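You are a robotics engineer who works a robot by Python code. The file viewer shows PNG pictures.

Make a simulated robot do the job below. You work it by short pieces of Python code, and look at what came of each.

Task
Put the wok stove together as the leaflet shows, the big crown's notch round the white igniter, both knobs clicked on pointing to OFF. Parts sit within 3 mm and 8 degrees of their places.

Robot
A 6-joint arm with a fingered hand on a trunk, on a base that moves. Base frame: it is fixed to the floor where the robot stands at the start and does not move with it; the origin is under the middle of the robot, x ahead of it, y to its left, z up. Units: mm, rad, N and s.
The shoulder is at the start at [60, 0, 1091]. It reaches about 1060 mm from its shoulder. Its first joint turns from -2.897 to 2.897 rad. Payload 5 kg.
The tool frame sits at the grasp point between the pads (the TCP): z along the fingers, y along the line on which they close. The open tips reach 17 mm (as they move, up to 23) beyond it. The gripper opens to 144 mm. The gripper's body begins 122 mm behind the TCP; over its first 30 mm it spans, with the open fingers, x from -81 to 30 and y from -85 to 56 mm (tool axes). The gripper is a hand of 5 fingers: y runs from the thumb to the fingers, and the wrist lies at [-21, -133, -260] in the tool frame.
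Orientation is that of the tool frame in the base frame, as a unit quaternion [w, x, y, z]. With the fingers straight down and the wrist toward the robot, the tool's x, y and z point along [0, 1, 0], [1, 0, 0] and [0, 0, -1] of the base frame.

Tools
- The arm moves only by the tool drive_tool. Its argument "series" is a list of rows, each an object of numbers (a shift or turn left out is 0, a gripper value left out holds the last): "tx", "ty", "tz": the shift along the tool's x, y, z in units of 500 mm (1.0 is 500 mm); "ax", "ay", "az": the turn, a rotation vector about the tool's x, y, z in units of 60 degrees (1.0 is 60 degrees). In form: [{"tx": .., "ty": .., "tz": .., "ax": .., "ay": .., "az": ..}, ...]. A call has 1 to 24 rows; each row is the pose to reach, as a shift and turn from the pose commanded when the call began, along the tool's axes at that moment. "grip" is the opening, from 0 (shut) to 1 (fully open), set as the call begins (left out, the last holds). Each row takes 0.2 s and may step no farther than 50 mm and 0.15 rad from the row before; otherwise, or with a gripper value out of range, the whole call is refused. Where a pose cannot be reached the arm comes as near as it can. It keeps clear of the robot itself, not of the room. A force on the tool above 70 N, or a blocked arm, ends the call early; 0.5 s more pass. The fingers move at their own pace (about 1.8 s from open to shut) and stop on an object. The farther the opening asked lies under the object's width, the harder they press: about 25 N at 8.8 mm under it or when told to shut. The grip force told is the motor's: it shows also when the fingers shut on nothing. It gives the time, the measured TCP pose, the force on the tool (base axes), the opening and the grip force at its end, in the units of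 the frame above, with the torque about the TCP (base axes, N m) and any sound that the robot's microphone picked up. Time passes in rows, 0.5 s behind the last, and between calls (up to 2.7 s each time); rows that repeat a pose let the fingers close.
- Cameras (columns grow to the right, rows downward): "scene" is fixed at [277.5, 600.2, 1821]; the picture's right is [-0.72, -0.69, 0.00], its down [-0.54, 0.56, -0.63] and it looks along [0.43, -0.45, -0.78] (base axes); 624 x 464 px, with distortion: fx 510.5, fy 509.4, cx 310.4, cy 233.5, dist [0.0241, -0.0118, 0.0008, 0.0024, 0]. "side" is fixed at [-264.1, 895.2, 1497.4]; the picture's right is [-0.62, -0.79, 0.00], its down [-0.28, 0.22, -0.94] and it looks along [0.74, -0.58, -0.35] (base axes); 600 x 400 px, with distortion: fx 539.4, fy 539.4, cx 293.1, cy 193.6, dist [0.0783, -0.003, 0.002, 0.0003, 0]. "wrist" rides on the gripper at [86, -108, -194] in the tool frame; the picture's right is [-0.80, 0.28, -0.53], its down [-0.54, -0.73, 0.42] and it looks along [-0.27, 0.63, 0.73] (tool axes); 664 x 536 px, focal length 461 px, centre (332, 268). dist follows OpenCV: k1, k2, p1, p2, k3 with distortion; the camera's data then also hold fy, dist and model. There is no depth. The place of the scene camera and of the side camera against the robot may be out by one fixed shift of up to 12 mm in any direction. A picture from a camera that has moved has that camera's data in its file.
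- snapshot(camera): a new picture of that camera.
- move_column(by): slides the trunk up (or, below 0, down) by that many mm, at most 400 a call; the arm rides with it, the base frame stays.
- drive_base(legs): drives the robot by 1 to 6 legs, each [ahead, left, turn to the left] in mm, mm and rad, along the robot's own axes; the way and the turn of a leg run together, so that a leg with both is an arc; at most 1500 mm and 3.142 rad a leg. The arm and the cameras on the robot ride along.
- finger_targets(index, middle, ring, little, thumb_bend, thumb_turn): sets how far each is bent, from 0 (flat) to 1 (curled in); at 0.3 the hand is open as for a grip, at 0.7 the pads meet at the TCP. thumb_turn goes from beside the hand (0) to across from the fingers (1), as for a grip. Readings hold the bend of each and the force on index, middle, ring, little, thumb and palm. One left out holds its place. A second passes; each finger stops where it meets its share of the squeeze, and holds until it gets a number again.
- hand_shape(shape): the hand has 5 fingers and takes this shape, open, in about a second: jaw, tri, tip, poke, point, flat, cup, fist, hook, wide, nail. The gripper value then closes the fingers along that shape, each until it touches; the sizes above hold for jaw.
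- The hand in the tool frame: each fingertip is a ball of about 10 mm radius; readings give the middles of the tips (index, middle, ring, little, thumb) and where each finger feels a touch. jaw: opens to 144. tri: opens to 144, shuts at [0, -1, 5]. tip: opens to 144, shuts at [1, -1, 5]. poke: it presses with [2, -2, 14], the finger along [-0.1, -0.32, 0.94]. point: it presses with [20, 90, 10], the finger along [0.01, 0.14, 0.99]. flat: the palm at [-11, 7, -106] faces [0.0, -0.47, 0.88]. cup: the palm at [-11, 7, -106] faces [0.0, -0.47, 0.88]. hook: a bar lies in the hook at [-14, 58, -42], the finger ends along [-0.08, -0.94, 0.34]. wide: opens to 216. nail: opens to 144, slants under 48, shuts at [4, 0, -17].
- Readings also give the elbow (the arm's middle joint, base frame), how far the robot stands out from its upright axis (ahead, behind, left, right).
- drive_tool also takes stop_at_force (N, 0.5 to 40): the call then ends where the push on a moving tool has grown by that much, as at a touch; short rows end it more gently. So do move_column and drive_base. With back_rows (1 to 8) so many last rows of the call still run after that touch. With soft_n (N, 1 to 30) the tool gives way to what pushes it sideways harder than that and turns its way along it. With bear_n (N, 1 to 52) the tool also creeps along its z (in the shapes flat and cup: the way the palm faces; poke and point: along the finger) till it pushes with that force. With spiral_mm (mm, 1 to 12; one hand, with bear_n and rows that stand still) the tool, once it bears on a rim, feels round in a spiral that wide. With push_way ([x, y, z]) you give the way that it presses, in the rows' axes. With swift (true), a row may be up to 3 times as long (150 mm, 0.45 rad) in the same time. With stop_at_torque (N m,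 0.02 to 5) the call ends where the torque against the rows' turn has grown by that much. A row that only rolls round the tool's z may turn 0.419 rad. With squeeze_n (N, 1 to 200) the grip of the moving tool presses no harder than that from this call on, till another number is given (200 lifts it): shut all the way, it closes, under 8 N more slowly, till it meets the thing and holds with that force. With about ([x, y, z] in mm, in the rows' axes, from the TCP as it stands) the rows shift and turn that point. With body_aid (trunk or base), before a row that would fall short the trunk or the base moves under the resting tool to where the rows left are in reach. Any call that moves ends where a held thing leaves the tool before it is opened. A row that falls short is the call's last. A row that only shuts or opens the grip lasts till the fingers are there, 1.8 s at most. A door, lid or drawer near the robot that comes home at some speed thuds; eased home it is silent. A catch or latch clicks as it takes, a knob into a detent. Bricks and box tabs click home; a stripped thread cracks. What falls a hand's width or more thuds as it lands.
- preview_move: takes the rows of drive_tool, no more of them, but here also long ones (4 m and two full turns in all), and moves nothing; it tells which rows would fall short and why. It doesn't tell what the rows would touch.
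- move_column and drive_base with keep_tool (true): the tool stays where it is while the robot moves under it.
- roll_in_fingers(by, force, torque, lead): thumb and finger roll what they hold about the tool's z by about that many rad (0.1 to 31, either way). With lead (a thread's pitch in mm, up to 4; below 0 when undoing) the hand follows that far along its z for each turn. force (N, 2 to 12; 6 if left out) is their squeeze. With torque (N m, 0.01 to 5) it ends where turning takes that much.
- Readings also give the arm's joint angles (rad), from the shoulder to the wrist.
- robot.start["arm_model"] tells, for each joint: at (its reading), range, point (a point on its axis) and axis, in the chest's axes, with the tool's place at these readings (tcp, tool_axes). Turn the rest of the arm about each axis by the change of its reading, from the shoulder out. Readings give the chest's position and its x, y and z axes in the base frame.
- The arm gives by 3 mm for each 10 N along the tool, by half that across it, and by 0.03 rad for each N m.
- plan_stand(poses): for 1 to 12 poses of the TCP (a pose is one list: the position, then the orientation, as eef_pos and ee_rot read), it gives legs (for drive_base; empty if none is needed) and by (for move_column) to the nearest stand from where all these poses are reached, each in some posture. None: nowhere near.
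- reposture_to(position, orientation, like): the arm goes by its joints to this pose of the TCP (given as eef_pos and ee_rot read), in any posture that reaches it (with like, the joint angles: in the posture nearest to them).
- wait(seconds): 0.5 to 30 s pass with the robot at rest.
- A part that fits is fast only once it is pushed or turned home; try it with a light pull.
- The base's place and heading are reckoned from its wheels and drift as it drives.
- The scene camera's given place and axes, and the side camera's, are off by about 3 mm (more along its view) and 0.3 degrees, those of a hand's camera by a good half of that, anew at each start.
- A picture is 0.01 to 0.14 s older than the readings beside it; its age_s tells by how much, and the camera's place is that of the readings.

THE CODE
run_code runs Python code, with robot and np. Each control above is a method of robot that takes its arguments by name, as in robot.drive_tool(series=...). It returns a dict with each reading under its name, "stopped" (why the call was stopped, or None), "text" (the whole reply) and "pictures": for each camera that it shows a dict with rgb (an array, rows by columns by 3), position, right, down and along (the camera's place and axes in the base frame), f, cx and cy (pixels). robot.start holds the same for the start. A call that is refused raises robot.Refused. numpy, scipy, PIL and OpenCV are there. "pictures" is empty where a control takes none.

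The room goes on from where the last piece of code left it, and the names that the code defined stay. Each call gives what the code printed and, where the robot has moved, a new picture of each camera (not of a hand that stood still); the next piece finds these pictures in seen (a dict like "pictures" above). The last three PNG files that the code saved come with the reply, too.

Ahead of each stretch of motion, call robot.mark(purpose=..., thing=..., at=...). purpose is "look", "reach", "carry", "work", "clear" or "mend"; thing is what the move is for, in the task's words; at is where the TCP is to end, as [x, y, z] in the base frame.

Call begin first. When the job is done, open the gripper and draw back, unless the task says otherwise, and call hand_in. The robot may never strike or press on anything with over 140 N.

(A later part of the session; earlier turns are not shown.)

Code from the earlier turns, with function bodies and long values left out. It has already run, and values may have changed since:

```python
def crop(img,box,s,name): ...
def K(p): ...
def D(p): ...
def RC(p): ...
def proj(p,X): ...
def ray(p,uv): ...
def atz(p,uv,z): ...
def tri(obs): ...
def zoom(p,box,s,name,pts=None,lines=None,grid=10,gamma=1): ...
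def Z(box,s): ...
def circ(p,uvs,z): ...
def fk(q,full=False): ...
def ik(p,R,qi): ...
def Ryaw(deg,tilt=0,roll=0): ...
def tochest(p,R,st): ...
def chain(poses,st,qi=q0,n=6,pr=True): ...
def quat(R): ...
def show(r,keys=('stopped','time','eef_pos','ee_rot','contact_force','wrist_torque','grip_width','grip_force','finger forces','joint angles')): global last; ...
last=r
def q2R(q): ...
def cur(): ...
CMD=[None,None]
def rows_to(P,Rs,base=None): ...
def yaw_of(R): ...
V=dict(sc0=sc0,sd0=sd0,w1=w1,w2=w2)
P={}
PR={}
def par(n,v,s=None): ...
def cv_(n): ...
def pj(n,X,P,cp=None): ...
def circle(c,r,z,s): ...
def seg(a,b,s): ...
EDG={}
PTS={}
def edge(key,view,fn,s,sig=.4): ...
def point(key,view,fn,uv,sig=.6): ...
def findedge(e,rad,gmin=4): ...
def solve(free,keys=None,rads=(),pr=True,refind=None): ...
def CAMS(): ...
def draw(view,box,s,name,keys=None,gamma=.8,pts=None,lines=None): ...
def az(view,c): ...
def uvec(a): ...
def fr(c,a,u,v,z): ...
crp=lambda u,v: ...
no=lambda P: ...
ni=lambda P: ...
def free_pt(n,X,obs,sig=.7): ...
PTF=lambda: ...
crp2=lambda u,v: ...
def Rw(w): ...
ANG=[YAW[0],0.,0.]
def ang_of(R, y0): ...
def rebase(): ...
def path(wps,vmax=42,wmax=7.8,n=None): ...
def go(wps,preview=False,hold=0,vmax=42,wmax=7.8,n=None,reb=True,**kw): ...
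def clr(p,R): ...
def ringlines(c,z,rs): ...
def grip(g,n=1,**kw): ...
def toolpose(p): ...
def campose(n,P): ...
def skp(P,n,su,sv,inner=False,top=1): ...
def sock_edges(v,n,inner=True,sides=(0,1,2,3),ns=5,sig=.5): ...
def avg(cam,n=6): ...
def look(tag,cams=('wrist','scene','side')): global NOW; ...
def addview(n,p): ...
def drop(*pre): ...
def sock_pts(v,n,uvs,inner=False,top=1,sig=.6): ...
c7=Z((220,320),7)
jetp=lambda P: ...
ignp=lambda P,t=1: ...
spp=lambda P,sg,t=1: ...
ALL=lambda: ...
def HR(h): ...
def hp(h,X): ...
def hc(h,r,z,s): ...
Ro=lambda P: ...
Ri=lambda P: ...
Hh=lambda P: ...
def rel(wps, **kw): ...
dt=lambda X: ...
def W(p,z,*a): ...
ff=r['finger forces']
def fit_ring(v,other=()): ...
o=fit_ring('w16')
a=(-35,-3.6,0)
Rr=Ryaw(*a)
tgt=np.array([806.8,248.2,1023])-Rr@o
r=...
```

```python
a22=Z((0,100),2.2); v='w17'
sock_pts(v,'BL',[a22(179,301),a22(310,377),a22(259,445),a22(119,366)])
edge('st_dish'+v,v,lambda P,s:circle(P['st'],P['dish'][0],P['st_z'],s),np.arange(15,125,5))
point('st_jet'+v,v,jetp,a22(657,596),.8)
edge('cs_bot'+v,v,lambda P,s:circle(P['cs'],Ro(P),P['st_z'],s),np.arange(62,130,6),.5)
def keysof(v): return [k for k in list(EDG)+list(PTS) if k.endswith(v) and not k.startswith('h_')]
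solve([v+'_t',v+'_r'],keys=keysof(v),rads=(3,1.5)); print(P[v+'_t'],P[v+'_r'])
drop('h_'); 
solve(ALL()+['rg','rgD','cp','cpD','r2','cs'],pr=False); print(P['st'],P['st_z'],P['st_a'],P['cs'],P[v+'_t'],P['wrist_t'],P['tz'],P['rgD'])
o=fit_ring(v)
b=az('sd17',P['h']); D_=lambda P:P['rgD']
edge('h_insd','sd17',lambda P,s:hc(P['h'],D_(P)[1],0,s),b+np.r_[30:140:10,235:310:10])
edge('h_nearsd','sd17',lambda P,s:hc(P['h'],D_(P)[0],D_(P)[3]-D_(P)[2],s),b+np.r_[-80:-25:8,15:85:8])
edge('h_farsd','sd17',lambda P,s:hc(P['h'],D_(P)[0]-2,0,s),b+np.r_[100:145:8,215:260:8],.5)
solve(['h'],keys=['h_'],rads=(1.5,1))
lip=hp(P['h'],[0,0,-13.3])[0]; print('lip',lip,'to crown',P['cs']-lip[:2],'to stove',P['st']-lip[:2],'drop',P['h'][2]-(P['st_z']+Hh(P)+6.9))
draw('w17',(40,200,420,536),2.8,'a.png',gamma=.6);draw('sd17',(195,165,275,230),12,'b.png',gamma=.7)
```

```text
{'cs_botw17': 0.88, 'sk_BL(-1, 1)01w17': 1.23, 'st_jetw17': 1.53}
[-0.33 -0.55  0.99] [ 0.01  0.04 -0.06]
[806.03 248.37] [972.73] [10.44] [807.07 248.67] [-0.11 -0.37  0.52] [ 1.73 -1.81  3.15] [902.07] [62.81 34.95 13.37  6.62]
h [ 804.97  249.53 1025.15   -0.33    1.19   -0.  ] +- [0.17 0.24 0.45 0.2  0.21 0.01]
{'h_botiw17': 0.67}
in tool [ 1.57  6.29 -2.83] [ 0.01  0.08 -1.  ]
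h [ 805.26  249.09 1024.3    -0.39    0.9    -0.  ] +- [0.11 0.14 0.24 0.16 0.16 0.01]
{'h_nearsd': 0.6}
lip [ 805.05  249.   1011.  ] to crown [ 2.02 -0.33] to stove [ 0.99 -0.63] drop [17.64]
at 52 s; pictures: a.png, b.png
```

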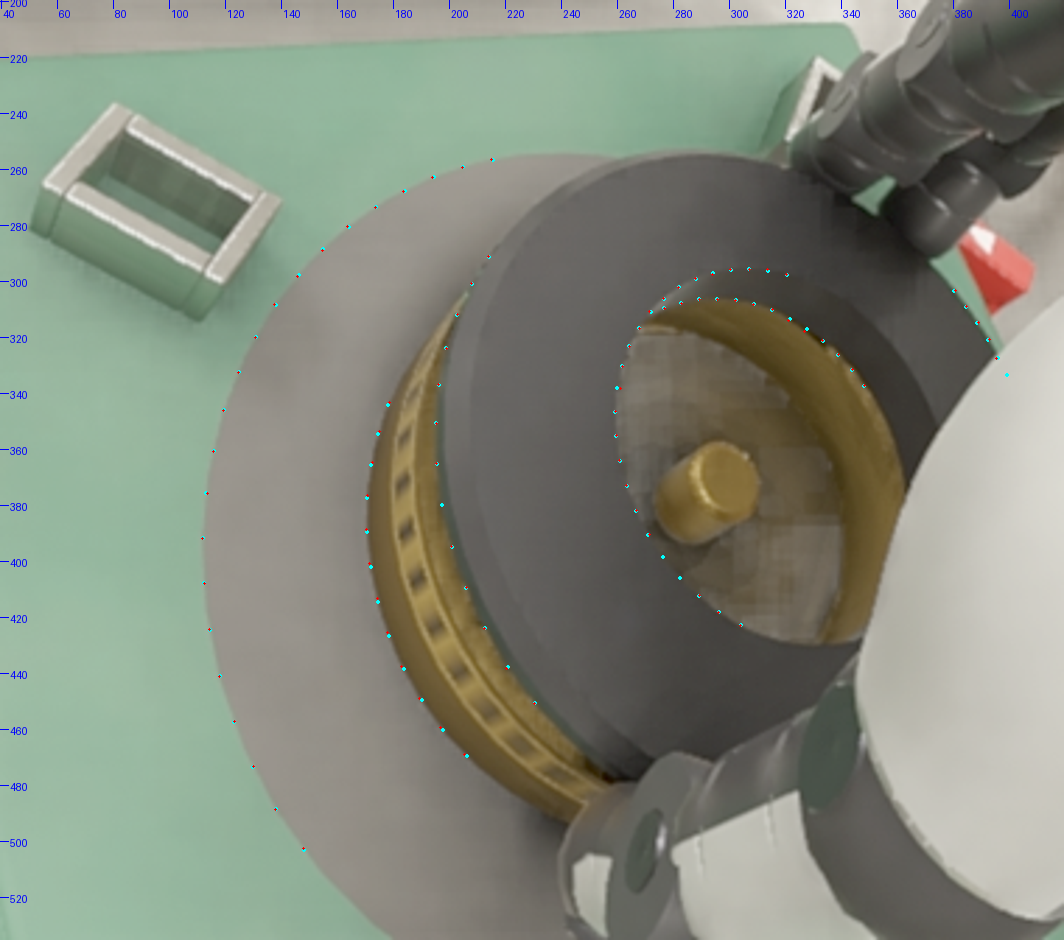

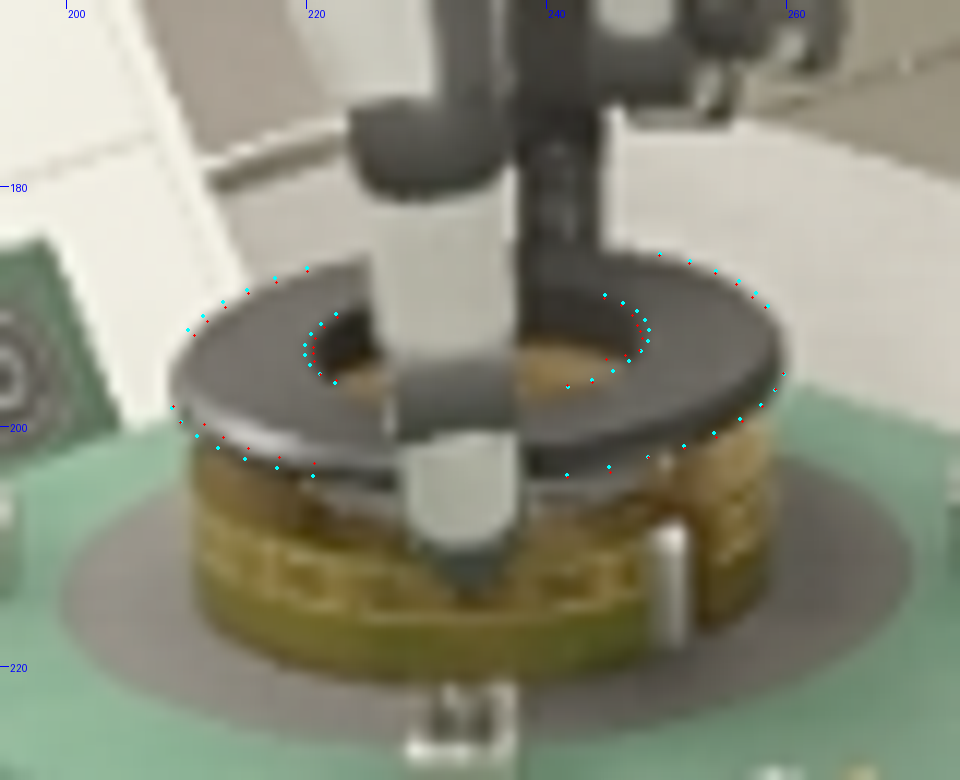

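```python
r=rel([(1.4,-.45,-6,0,-.4),(1.4,-.45,-21,0,-.4)],vmax=3,stop_at_force=4)
look(18)
zoom(cv_('w18'),(40,200,420,536),2.8,'a.png',gamma=.6,lines=ringlines(P['cs'],P['st_z']+26.85+6.8,[35,60]))
zoom(cv_('sd18'),(195,165,275,230),12,'b.png',gamma=.7)
```

```text
stopped: stopped in row 9: the force on the tool changed by as much as was asked; the commanded pose now lies on the row's line, as far along as the tool got | time: 54.0 | eef_pos: [802.2, 250.5, 1004.2] | ee_rot: [0.032, 0.886, 0.463, 0.016] | contact_force: [0.1, 0.3, -0.9] | wrist_torque: [0.07, 0.07, 0.01] | grip_width: 122.6 | grip_force: 15.9 | finger forces: [6.6, 7.5, 0.0, 0.0, 13.7, 0.1] | joint angles: [-0.653, 0.052, 0.0, 2.084, -1.173, 1.124, 1.459]
    ['touch: [[10.1, 67.9, 6.2], [-11.8, 67.6, 6.0], -, -, [-0.3, -56.1, 1.9]]', "joints allow a turn about the tool's z of: [2.793, -0.698]", "stopped in row 9: the force on the tool changed by as much as was asked; the commanded pose now lies on the row's line, as far along as the tool got"]
w18 [ 800.93  251.84 1004.84] [-34.7   -4.06  -0.08] 1
at 54 s; pictures: scene, wrist, side, a.png, b.png
```

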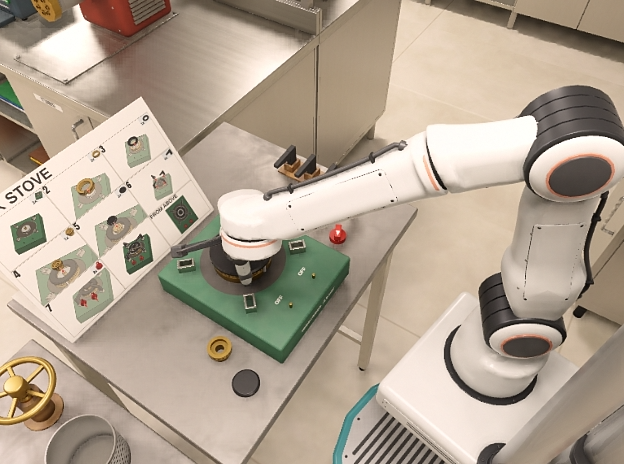

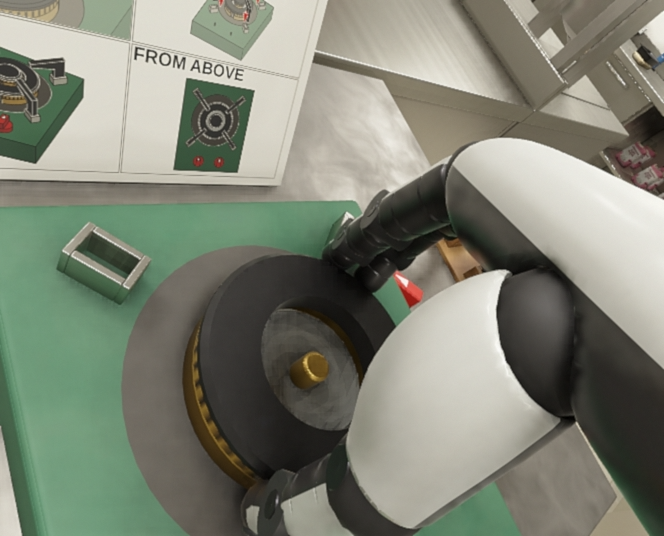

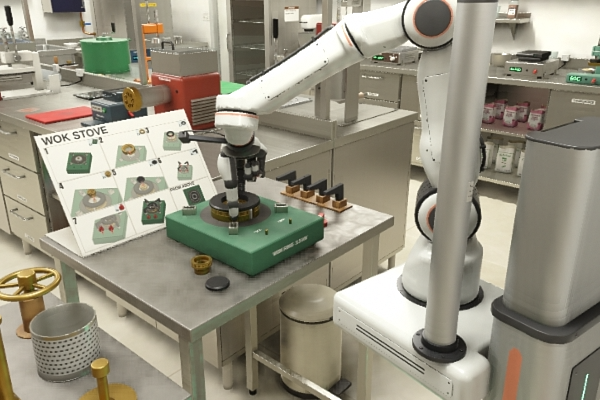

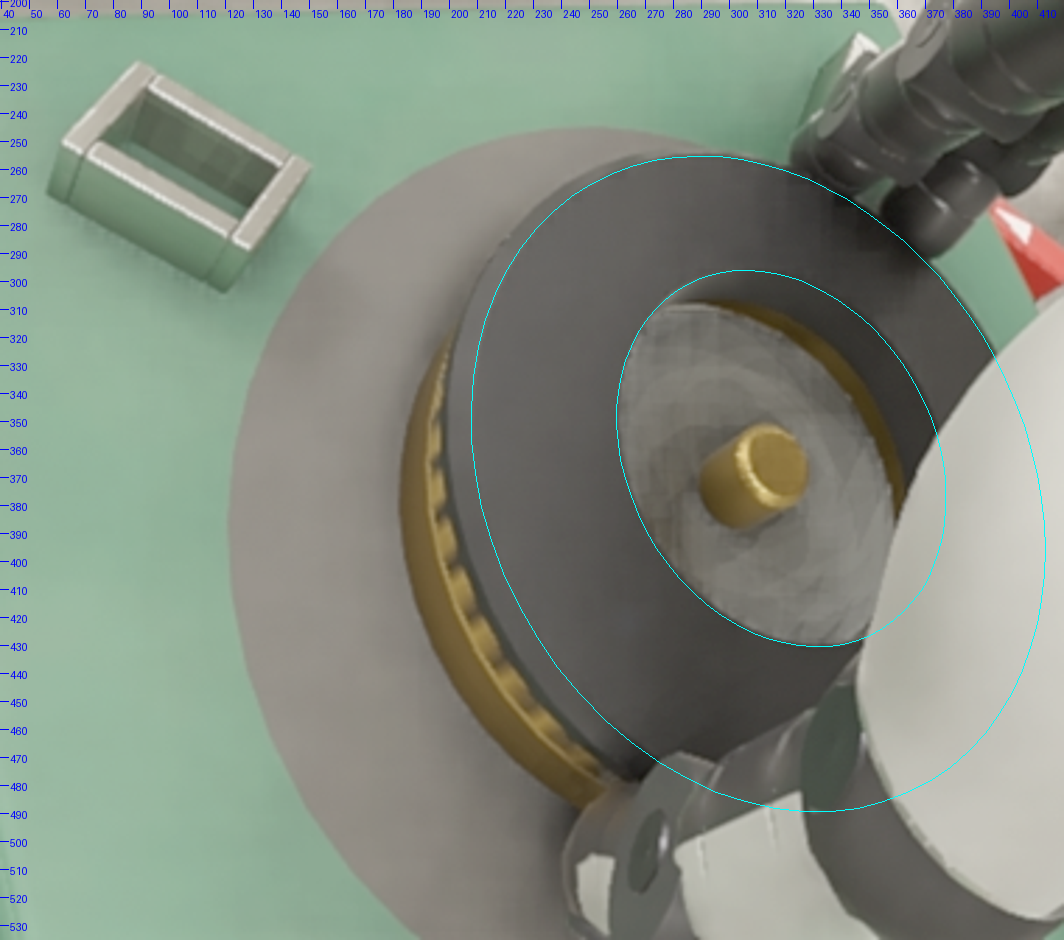

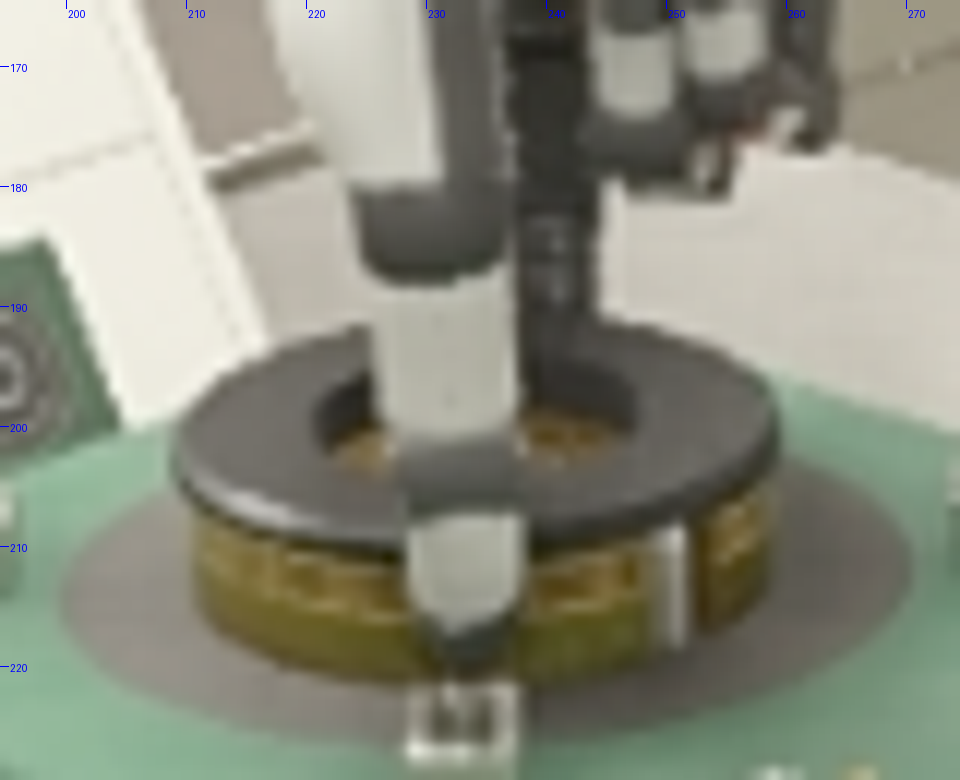

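```python
robot.mark(purpose='clear',thing='ring cap',at=[805,248,1045])
r=robot.drive_tool(series=[dict(ty=0),dict(ty=1.5/500),dict(ty=4/500),dict(ty=4/500)],grip=0.95); show(r); print(r['fingertips'])
par('sm',[707.5,400.5]);par('smD',[22.8,16.8,30,16.5,18],[3,3,5,3,3])
for v in('sc0','sd0'):
    a=az(v,P['sm'])
    if v=='sc0': edge('sm_far'+v,v,lambda P,s:circle(P['sm'],P['smD'][0],P['tz']+P['smD'][2],s),a+180+np.arange(-110,111,15))
    else: edge('sm_far'+v,v,lambda P,s:circle(P['sm'],P['smD'][0],P['tz']+P['smD'][2],s),a+180+np.arange(-80,81,15))
    edge('sm_in'+v,v,lambda P,s:circle(P['sm'],P['smD'][1],P['tz']+P['smD'][2],s),a+180+np.arange(-70,71,20))
    if v=='sd0':
        edge('sm_foot'+v,v,lambda P,s:circle(P['sm'],P['smD'][3],P['tz'],s),a+np.arange(-75,76,15))
        edge('sm_fl'+v,v,lambda P,s:circle(P['sm'],P['smD'][0],P['tz']+P['smD'][4],s),a+np.arange(-75,76,15))
solve(['sm','smD'],keys=['sm_'],rads=(1.2,1))
draw('sc0',(200,328,240,368),20,'a.png',gamma=.7);draw('sd0',(184,248,220,280),25,'b.png',gamma=.7)
c18=Z((40,200),2.8)
X,e=tri([(cv_('w18'),c18(741,492)),(cv_('w7'),c7(425,630))]); print('jet foot',X,e,X[2]-P['st_z'])
print(atz(cv_('w18'),[c18(777,463)],P['st_z'][0]+26),P['hub'],P['jet'])
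```

```text
stopped: None | time: 55.9 | eef_pos: [803.7, 248.1, 1002.6] | ee_rot: [0.033, 0.886, 0.463, 0.016] | contact_force: [-0.5, -0.4, -0.8] | wrist_torque: [-0.02, 0.01, 0.0] | grip_width: 136.1 | grip_force: 0.1 | finger forces: [0.0, 0.1, 0.0, 0.1, 0.1, 0.0] | joint angles: [-0.644, 0.056, 0.0, 2.086, -1.176, 1.115, 1.463]
    ["joints allow a turn about the tool's z of: [2.793, -0.698]"]
[[11.2, 78.9, 6.1], [-11.0, 79.2, 5.5], [-35.0, -10.7, -79.7], [-51.5, -10.7, -87.8], [-0.3, -79.2, 4.1]]
sm [710.24 400.05] +- [0.43 0.28]
smD [22.94 16.56 28.84 16.75 17.24] +- [0.26 0.37 0.42 0.48 0.59]
{'sm_flsd0': 0.57}
jet foot [805.52 248.08 985.37] [array([-1.07, -0.5 ]), array([ 0.33, -1.08])] [12.64]
[[806.39 247.39 998.73]] [39.4  10.19] [26.32]
at 56 s; pictures: scene, wrist, side, a.png, b.png
```

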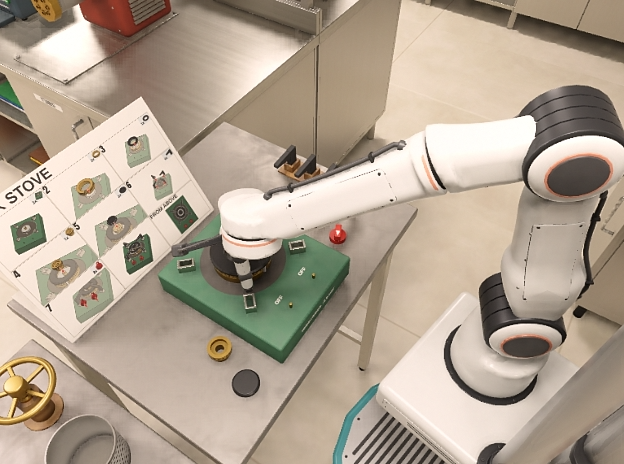

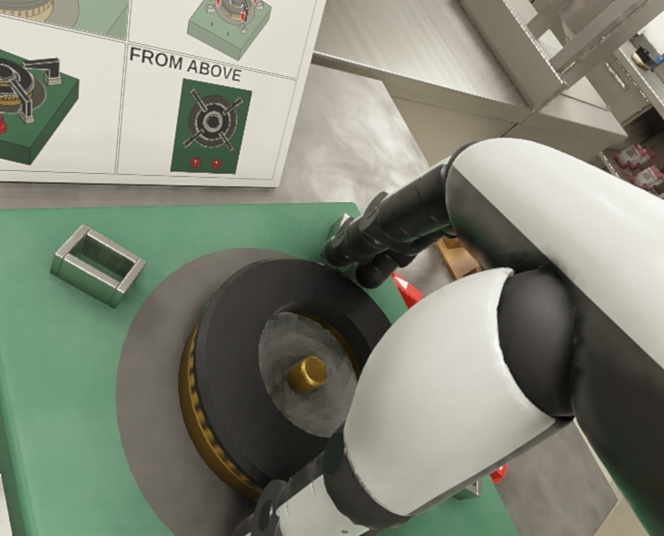

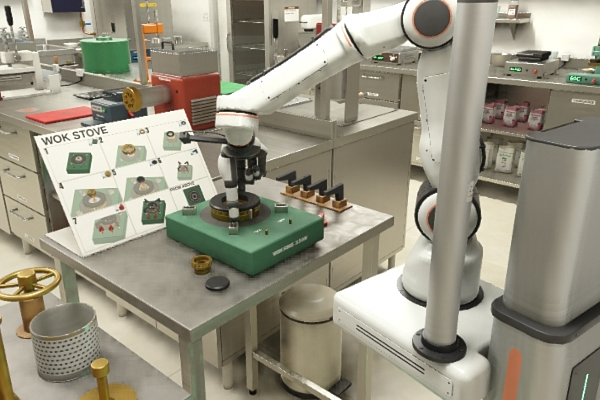

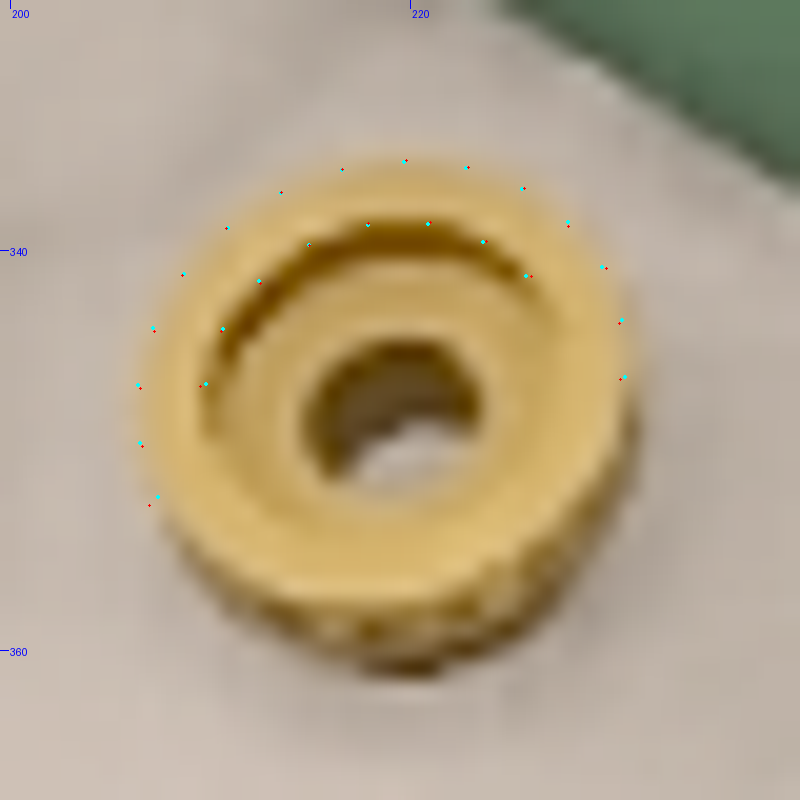

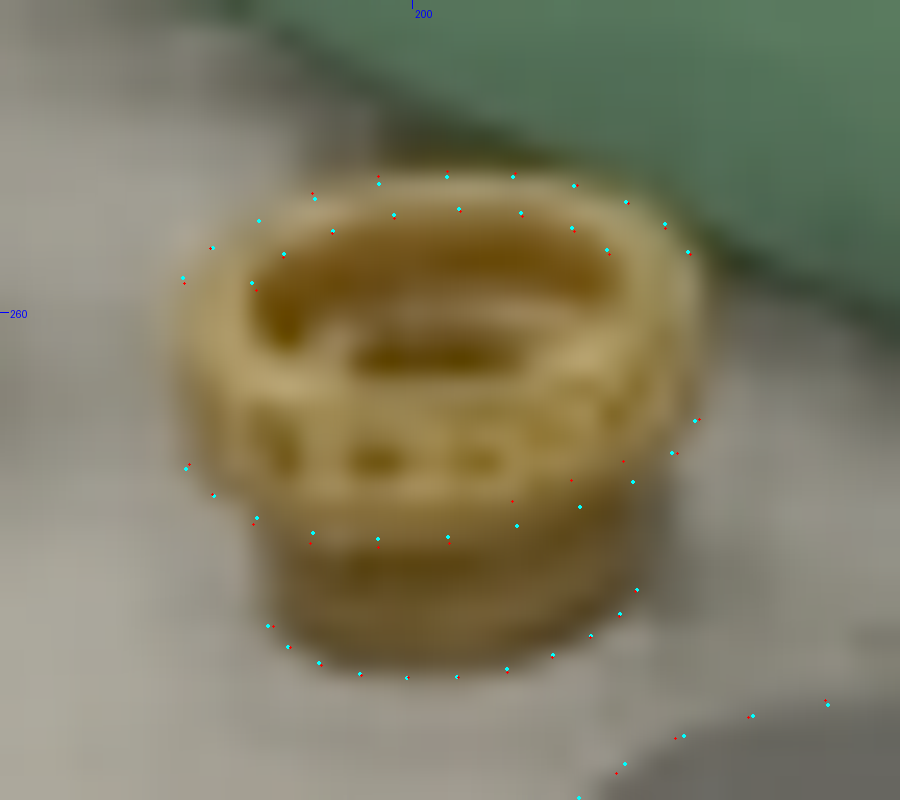

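```python
drop('h_'); PR['tz']=(np.array([900.3]),np.array([.5]))
OBJ=['rg','rgD','cp','cpD','r2','cs','sm','smD']
solve(ALL()+OBJ,pr=False); print({k:P[k] for k in['tz','st','st_z','st_a','wrist_t','wrist_r','sm','smD','cp','cpD','cs','sk','ski','spn']})
BASE=(267,61,0,1091)
def qchk(wps):
    Q=path(wps); q=np.array(last['joint angles']); out=[]
    for w in Q:
        q2,e=ik(*tochest(w[:3],Rw(w),BASE),q); out.append((np.abs(q2-q).max(),q2[5],e)); q=q2
    out=np.array(out); print('max step',out[:,0].max().round(2),'min q5',np.abs(out[:,1]).min().round(2),'max err',out[:,2].max().round(1),'end',q)
rebase()
for y in(25,35,45): qchk([(803,248,1040,-35),(730,380,1040,y-10),(710,400,935,y)])
for y in(-10,20,35): qchk([(803,248,1040,-35),(650,390,1040,y-10),(628,408,922,y)])
```

```text
{'tz': array([900.43]), 'st': array([805.99, 248.26]), 'st_z': array([971.23]), 'st_a': array([10.45]), 'wrist_t': array([ 1.15, -1.15,  4.21]), 'wrist_r': array([ 0.05, -0.07, -0.07]), 'sm': array([710.17, 399.95]), 'smD': array([22.94, 16.55, 28.95, 16.66, 17.33]), 'cp': array([628.66, 407.52]), 'cpD': array([26.48, 13.2 ,  6.8 ]), 'cs': array([807.02, 248.55]), 'sk': array([113.02,  16.18,  10.17,  17.13]), 'ski': array([12.27,  6.7 ]), 'spn': array([-146.51,   40.08,   11.56])}
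max step 0.13 min q5 0.33 max err 0.0 end [-0.77  0.03  0.    2.28 -0.85  0.33  0.93]
max step 0.19 min q5 0.22 max err 0.0 end [-0.71  0.03  0.    2.29 -0.36  0.22  0.32]
max step 0.24 min q5 0.24 max err 0.0 end [-0.65  0.04  0.    2.28  0.36  0.24 -0.58]
max step 0.11 min q5 0.97 max err 0.0 end [-1.13  0.08  0.    2.27 -1.16  0.97  1.68]
max step 0.14 min q5 0.5 max err 0.0 end [-0.99 -0.06  0.    2.42 -1.15  0.5   1.39]
max step 0.15 min q5 0.26 max err 0.0 end [-0.89 -0.08  0.    2.45 -0.91  0.26  0.99]
at 56 s; pictures: none, as the robot has not moved
```

```python
r=rel([(0,0,34)],vmax=20)
robot.mark(purpose='reach',thing='small crown',at=[710,400,935])
r=go([(755,325,1045,0),(712,395,1020,27),(710,400,975,30)],grip=0.45); print(r['fingertips'])
look(19)
draw('w19',(140,200,460,536),3,'a.png',lines=ringlines(P['sm'],P['tz']+P['smD'][2],P['smD'][:2]),gamma=.7)
zoom(cv_('sd19'),(165,170,275,290),8,'b.png',gamma=.7)
```

```text
stopped: None | time: 57.0 | eef_pos: [803.8, 247.5, 1037.5] | ee_rot: [0.032, 0.886, 0.463, 0.017] | contact_force: [0.5, -0.6, 1.0] | wrist_torque: [0.01, 0.0, 0.02] | grip_width: 136.0 | grip_force: 0.0 | finger forces: [0.0, 0.0, 0.0, 0.0, 0.1, 0.0] | joint angles: [-0.646, 0.012, 0.0, 2.042, -1.155, 1.183, 1.365]
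    ["joints allow a turn about the tool's z of: [2.793, -0.698]"]
   err [ 0.1 -0.6  0.9] [ 0.15 -0.05  0.01]
stopped: None | time: 59.6 | eef_pos: [712.8, 401.6, 974.0] | ee_rot: [0.0, 0.501, 0.865, -0.003] | contact_force: [0.3, 1.2, -0.2] | wrist_torque: [0.03, 0.0, -0.02] | grip_width: 64.9 | grip_force: 0.1 | finger forces: [0.0, 0.0, 0.0, 0.0, 0.1, 0.1] | joint angles: [-0.74, -0.038, 0.0, 2.241, -0.511, 0.389, 0.469]
    ["joints allow a turn about the tool's z of: [0.0, 0.0]"]
   err [ 2.8  1.6 -1. ] [-0.3   0.17 -0.16]
[[12.0, 43.4, 4.8], [-12.4, 43.0, 5.9], [-35.0, -10.7, -79.7], [-52.3, -12.1, -88.1], [-0.3, -43.9, 4.3]]
w19 [711.74 402.55 974.7 ] [29.94  0.3  -0.25] 1
at 60 s; pictures: scene, wrist, side, a.png, b.png
```

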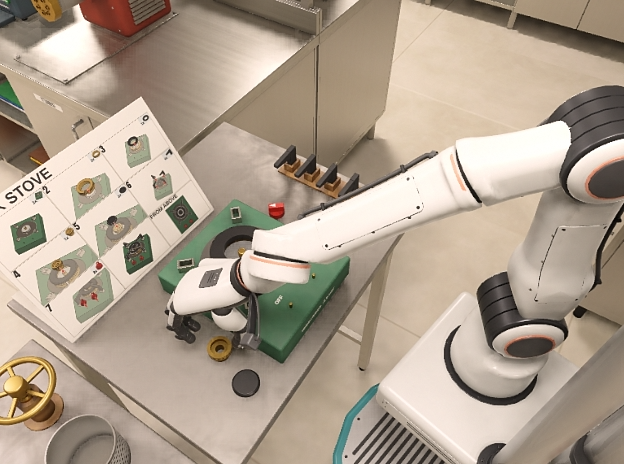

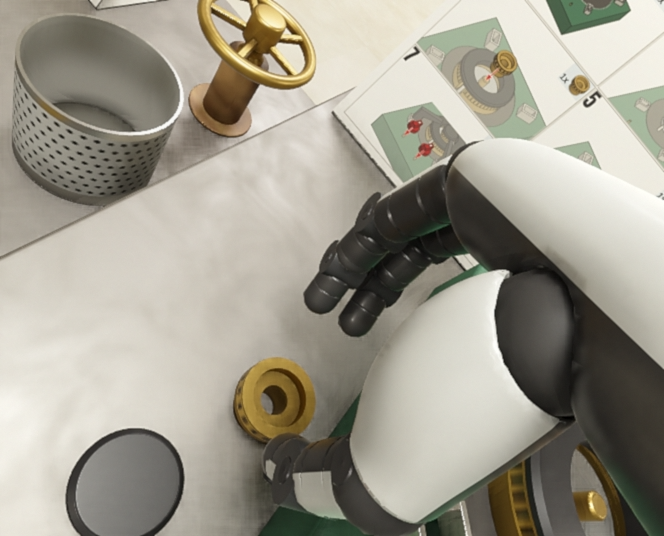

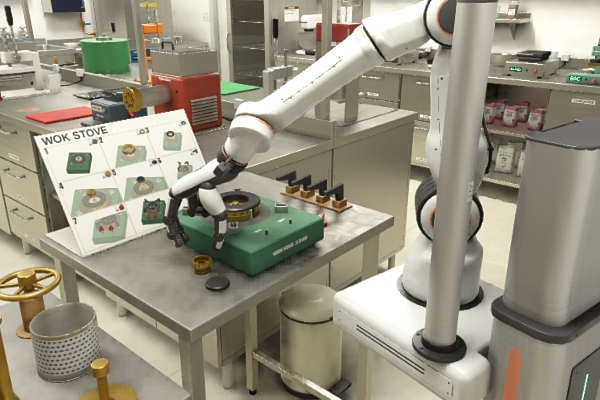

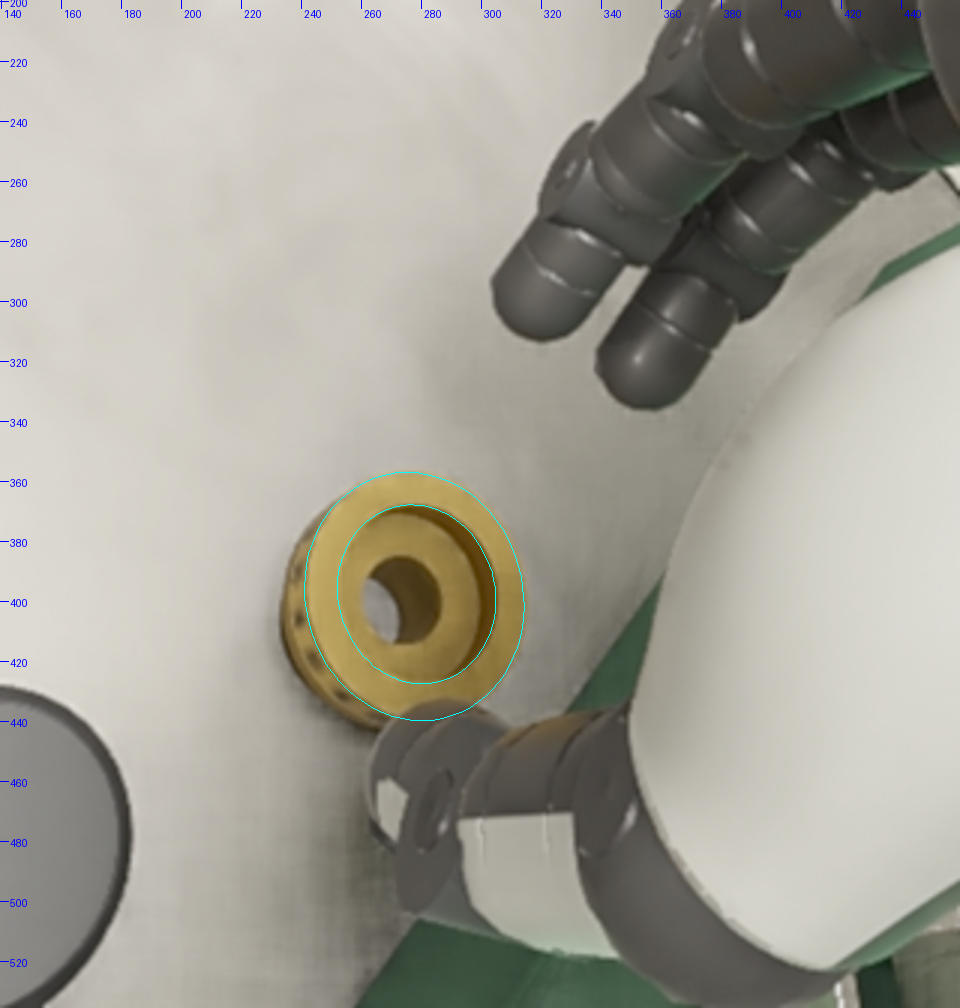

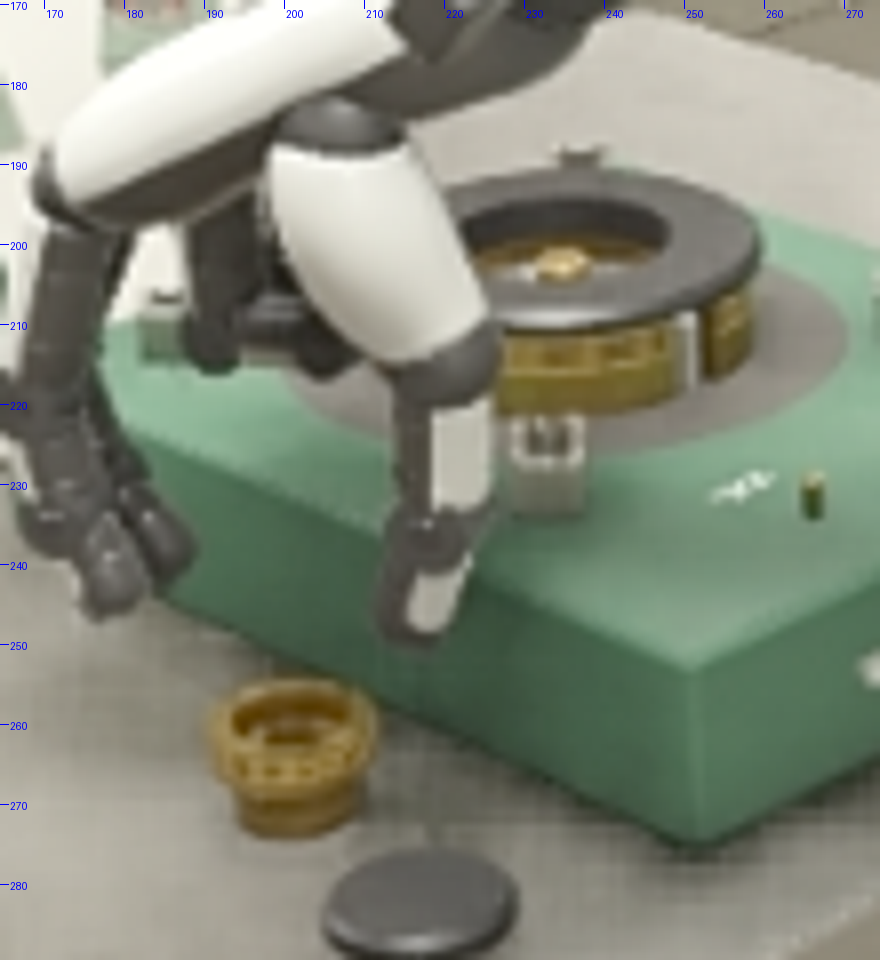

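```python
v='w19'; a=az(v,P['sm']); par('smH',[9,7],[2,3])
smz=lambda P:P['tz']+P['smD'][2]
edge('sm_out'+v,v,lambda P,s:circle(P['sm'],P['smD'][0],smz(P),s),np.arange(-70,110,10))
edge('sm_in'+v,v,lambda P,s:circle(P['sm'],P['smD'][1],smz(P),s),a+180+np.arange(-70,71,12))
edge('sm_fl'+v,v,lambda P,s:circle(P['sm'],P['smD'][0],P['tz']+P['smD'][4],s),a+np.arange(-60,31,12))
edge('sm_hole'+v,v,lambda P,s:circle(P['sm'],P['smH'][0],smz(P)-P['smH'][1],s),a+180+np.arange(-90,91,20))
edge('sm_holeb'+v,v,lambda P,s:circle(P['sm'],P['smH'][0],P['tz'],s),a+180+np.arange(-40,41,20))
a=az(v,P['cp'])
edge('cp_out'+v,v,lambda P,s:circle(P['cp'],P['cpD'][0],P['tz']+P['cpD'][2]+1.5,s),np.arange(-60,190,10))
solve([v+'_t',v+'_r'],keys=keysof(v),rads=(2.5,1.5),pr=False)
OBJ+=['smH']; solve(ALL()+OBJ,pr=False); print({k:P[k] for k in['sm','smD','smH','cp','cpD',v+'_t']},V[v]['tp']+P[v+'_t']-V[v]['eef'])
def true_tcp(v): return V[v]['tp']+P[v+'_t']
def goto_from(v,wps,**kw):
    # absolute waypoints, corrected by the arm's true place in view v
    rebase(); d=CMD[0]-true_tcp(v); return go([np.r_[np.array(w[:3])+d,w[3:]] for w in wps],reb=False,**kw)
c=np.r_[P['sm'],0]+uvec(33)*.8
rebase(); qchk([W(c,929.7,33,0,-3.5)])
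r=goto_from(v,[W(c,950,33,0,-3.5),W(c,929.7,33,0,-3.5)],vmax=12)
look(20,('wrist',))
draw('w20',(200,240,420,500),4,'a.png',lines=ringlines(P['sm'],P['tz']+P['smD'][2],P['smD'][:2]),gamma=.7)
```

```text
{'sm': array([710.75, 399.83]), 'smD': array([23.12, 16.67, 27.79, 17.38, 16.29]), 'smH': array([8.7 , 8.22]), 'cp': array([628.65, 407.81]), 'cpD': array([26.35, 13.  ,  6.22]), 'w19_t': array([ 0.17, -0.  , -0.5 ])} [-0.89  0.95  0.2 ]
max step 0.15 min q5 0.28 max err 0.0 end [-0.76  0.04  0.    2.28 -0.78  0.28  0.74]
stopped: None | time: 61.2 | eef_pos: [711.1, 400.4, 929.4] | ee_rot: [0.027, 0.476, 0.879, -0.01] | contact_force: [-0.4, 0.1, -0.8] | wrist_torque: [0.0, -0.01, 0.03] | grip_width: 64.9 | grip_force: 0.1 | finger forces: [0.0, 0.0, 0.0, 0.0, 0.0, 0.0] | joint angles: [-0.756, 0.033, 0.0, 2.292, -0.78, 0.269, 0.742]
    ["joints allow a turn about the tool's z of: [3.665, 0.0]"]
   err [-1.21  1.09 -0.1 ] [ 0.45 -0.26  0.14]
w20 [710.8  400.4  930.56] [33.1  -0.43 -3.16] 1
at 61 s; pictures: scene, wrist, side, a.png
```

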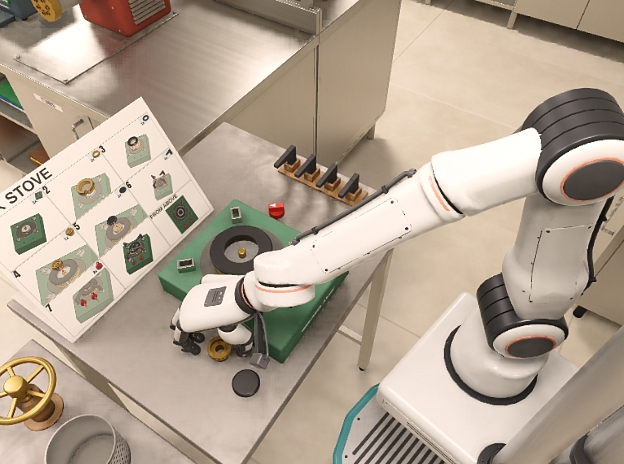

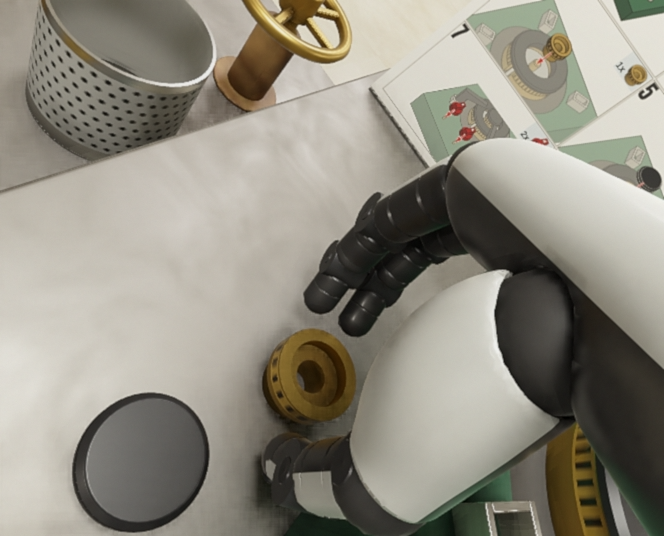

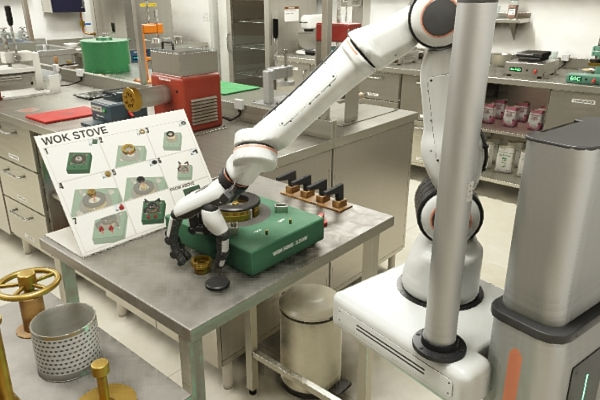

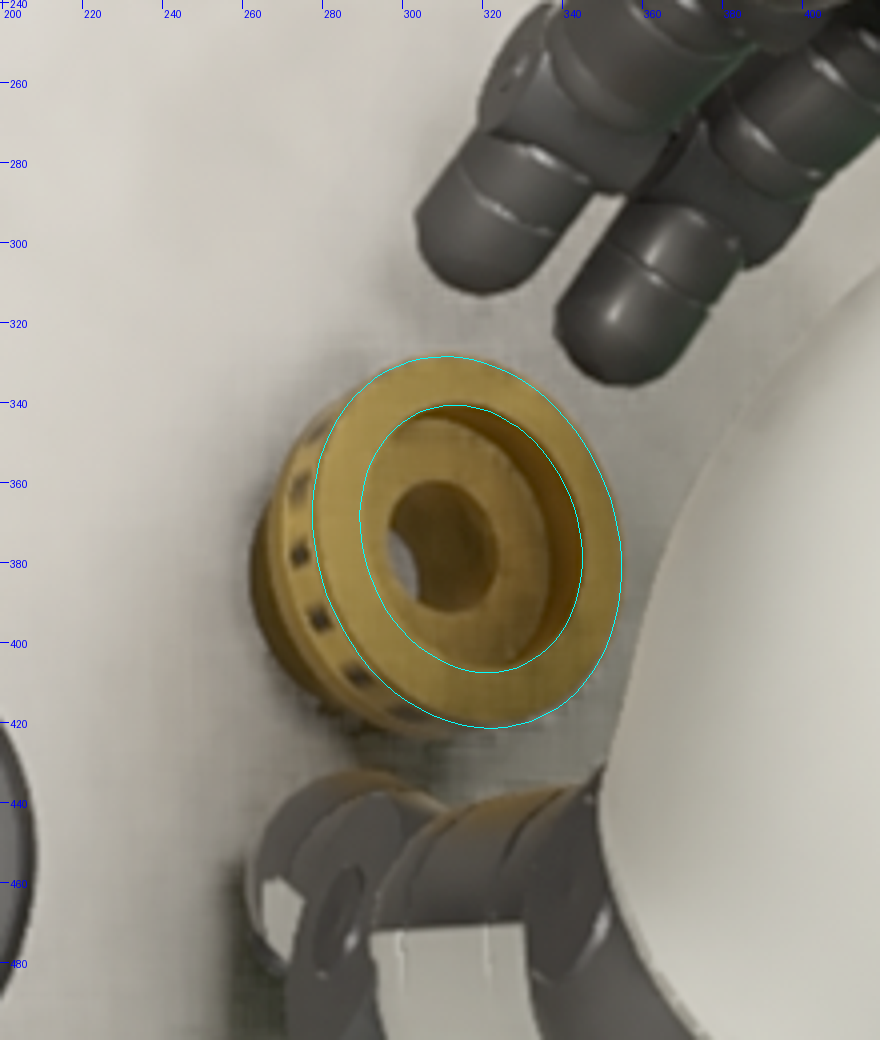

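```python
r=robot.drive_tool(series=[dict(tz=1.5/500)]*7,grip=0,squeeze_n=12); show(r); print(r['fingertips'])
look(21,('wrist',))
draw('w21',(200,240,420,500),4,'a.png',lines=ringlines(P['sm'],P['tz']+P['smD'][2],P['smD'][:2]),gamma=.7)
```

```text
stopped: None | time: 63.1 | eef_pos: [711.4, 398.8, 927.7] | ee_rot: [0.026, 0.477, 0.879, -0.011] | contact_force: [-0.3, -0.6, 0.3] | wrist_torque: [0.02, -0.02, 0.01] | grip_width: 36.1 | grip_force: 8.8 | finger forces: [5.9, 3.6, 0.0, 0.1, 10.1, 0.0] | joint angles: [-0.754, 0.037, 0.0, 2.293, -0.796, 0.262, 0.761]
    ['mean force: [-0.04, -0.06, 0.02]', 'touch: [[9.4, 19.9, 6.1], [-8.9, 20.7, 5.0], -, -, [0.0, -24.5, 3.7]]', "joints allow a turn about the tool's z of: [3.665, 0.0]"]
[[12.6, 26.6, 5.8], [-13.5, 27.2, 5.6], [-35.4, -10.1, -86.1], [-50.6, -10.0, -95.3], [-0.5, -32.5, 4.5]]
w21 [711.38 400.3  928.26] [33.14 -0.38 -3.1 ] 1
at 63 s; pictures: scene, wrist, side, a.png
```

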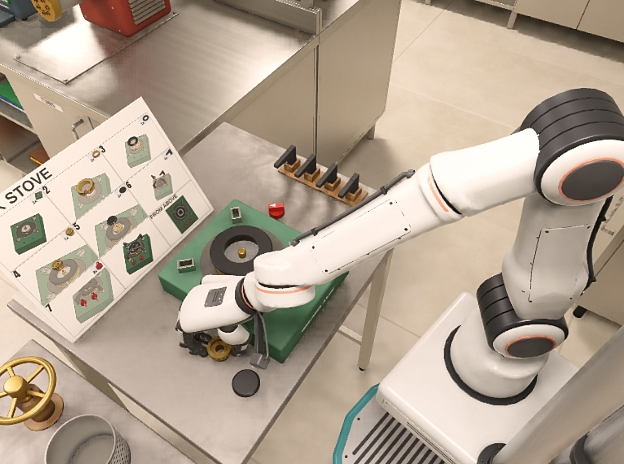

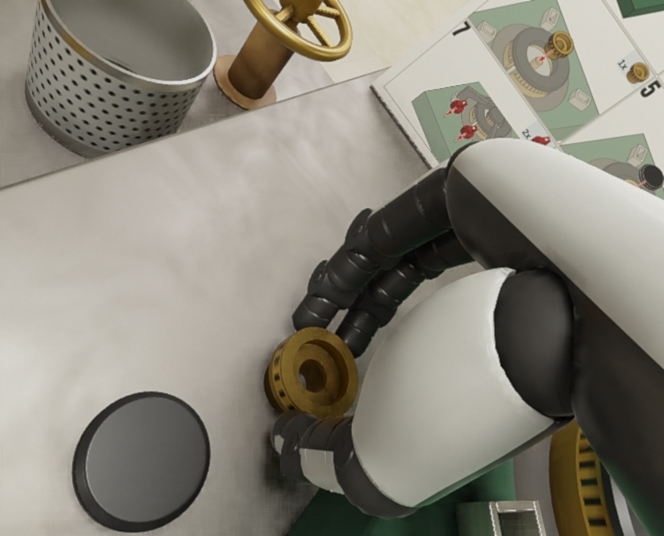

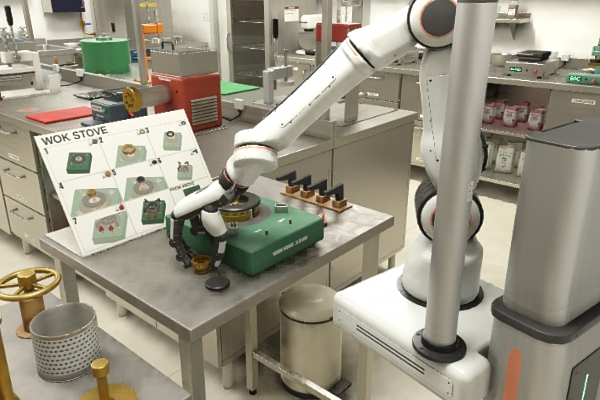

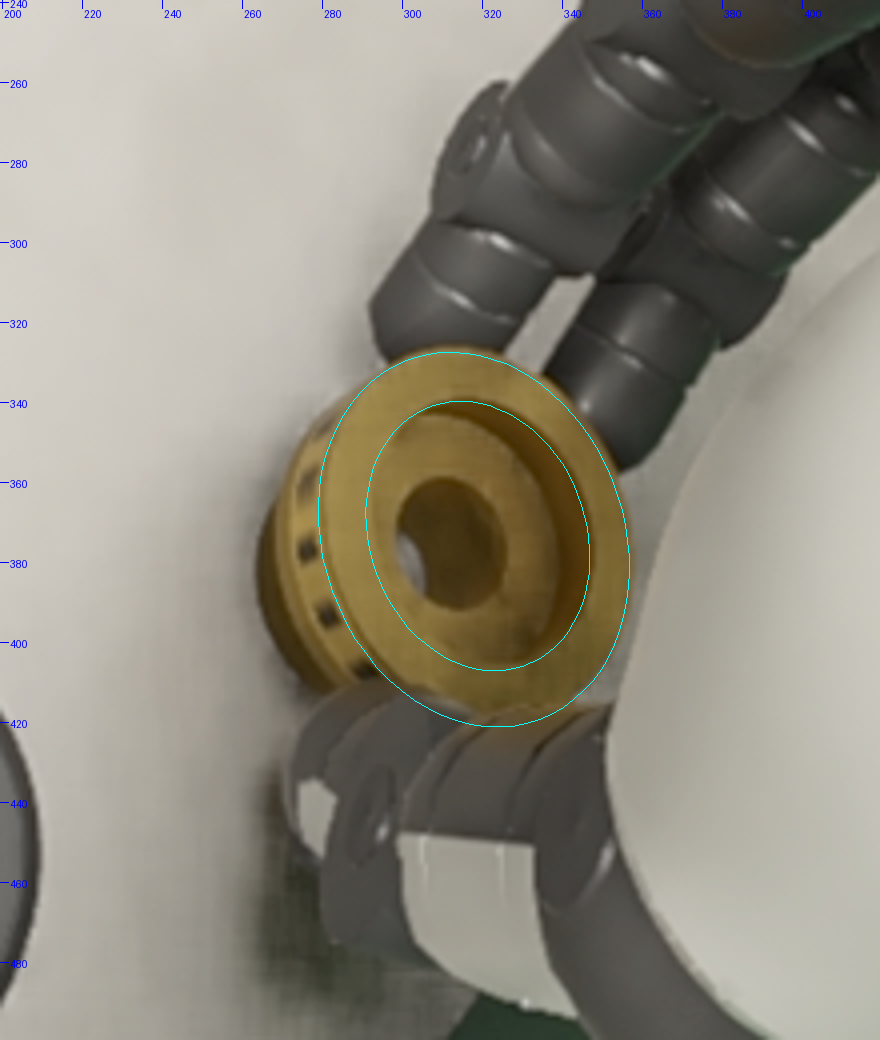

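```python
robot.mark(purpose='carry',thing='small crown',at=[806,248,1020])
p=cur()[0]; a=(33,-.4,-3.2); t=np.r_[P['st'],0]+uvec(33)*1.2
wps=[W(p,950,*a),(716,396,1030,*a),(775,297,1066,*a),W(t,1056,*a),W(t,1032,*a)]
rebase(); qchk(wps)
r=go(wps,vmax=28); print(r['fingertips'])
look(22)
zoom(cv_('w22'),(0,100,500,536),2.2,'a.png',gamma=.7,grid=20,lines=ringlines(P['cs'],P['st_z']+33.6,[35,60])+ringlines(P['st'],P['st_z'],[87.6])+ringlines(P['st'],P['st_z']+26.3,[7.7]))
zoom(cv_('sd22'),(195,165,275,230),12,'b.png',gamma=.7);zoom(cv_('sc22'),(195,205,295,290),10,'c.png',gamma=.7)
```

```text
max step 0.19 min q5 0.31 max err 0.0 end [-0.28 -0.1   0.    2.15  0.16  0.54 -0.67]
stopped: None | time: 66.2 | eef_pos: [805.6, 248.5, 1033.0] | ee_rot: [0.026, 0.476, 0.879, -0.01] | contact_force: [-0.1, -0.5, -1.3] | wrist_torque: [0.03, -0.05, -0.01] | grip_width: 35.7 | grip_force: 12.1 | finger forces: [8.5, 4.9, 0.0, 0.1, 12.6, 0.0] | joint angles: [-0.283, -0.106, 0.0, 2.152, 0.164, 0.546, -0.679]
    ['touch: [[8.8, 20.6, 5.6], [-9.2, 20.2, 4.9], -, -, [2.1, -24.2, 4.8]]', "joints allow a turn about the tool's z of: [0.0, -1.92]"]
   err [-1.5  -0.43  1.  ] [0.03 0.01 0.12]
[[12.6, 26.6, 5.8], [-12.0, 26.7, 4.9], [-36.4, -5.8, -93.6], [-51.6, -7.5, -99.8], [-0.5, -32.5, 4.5]]
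w22 [ 805.68  248.8  1032.97] [33.08 -0.4  -3.09] 1
at 66 s; pictures: scene, wrist, side, a.png, b.png, c.png
```

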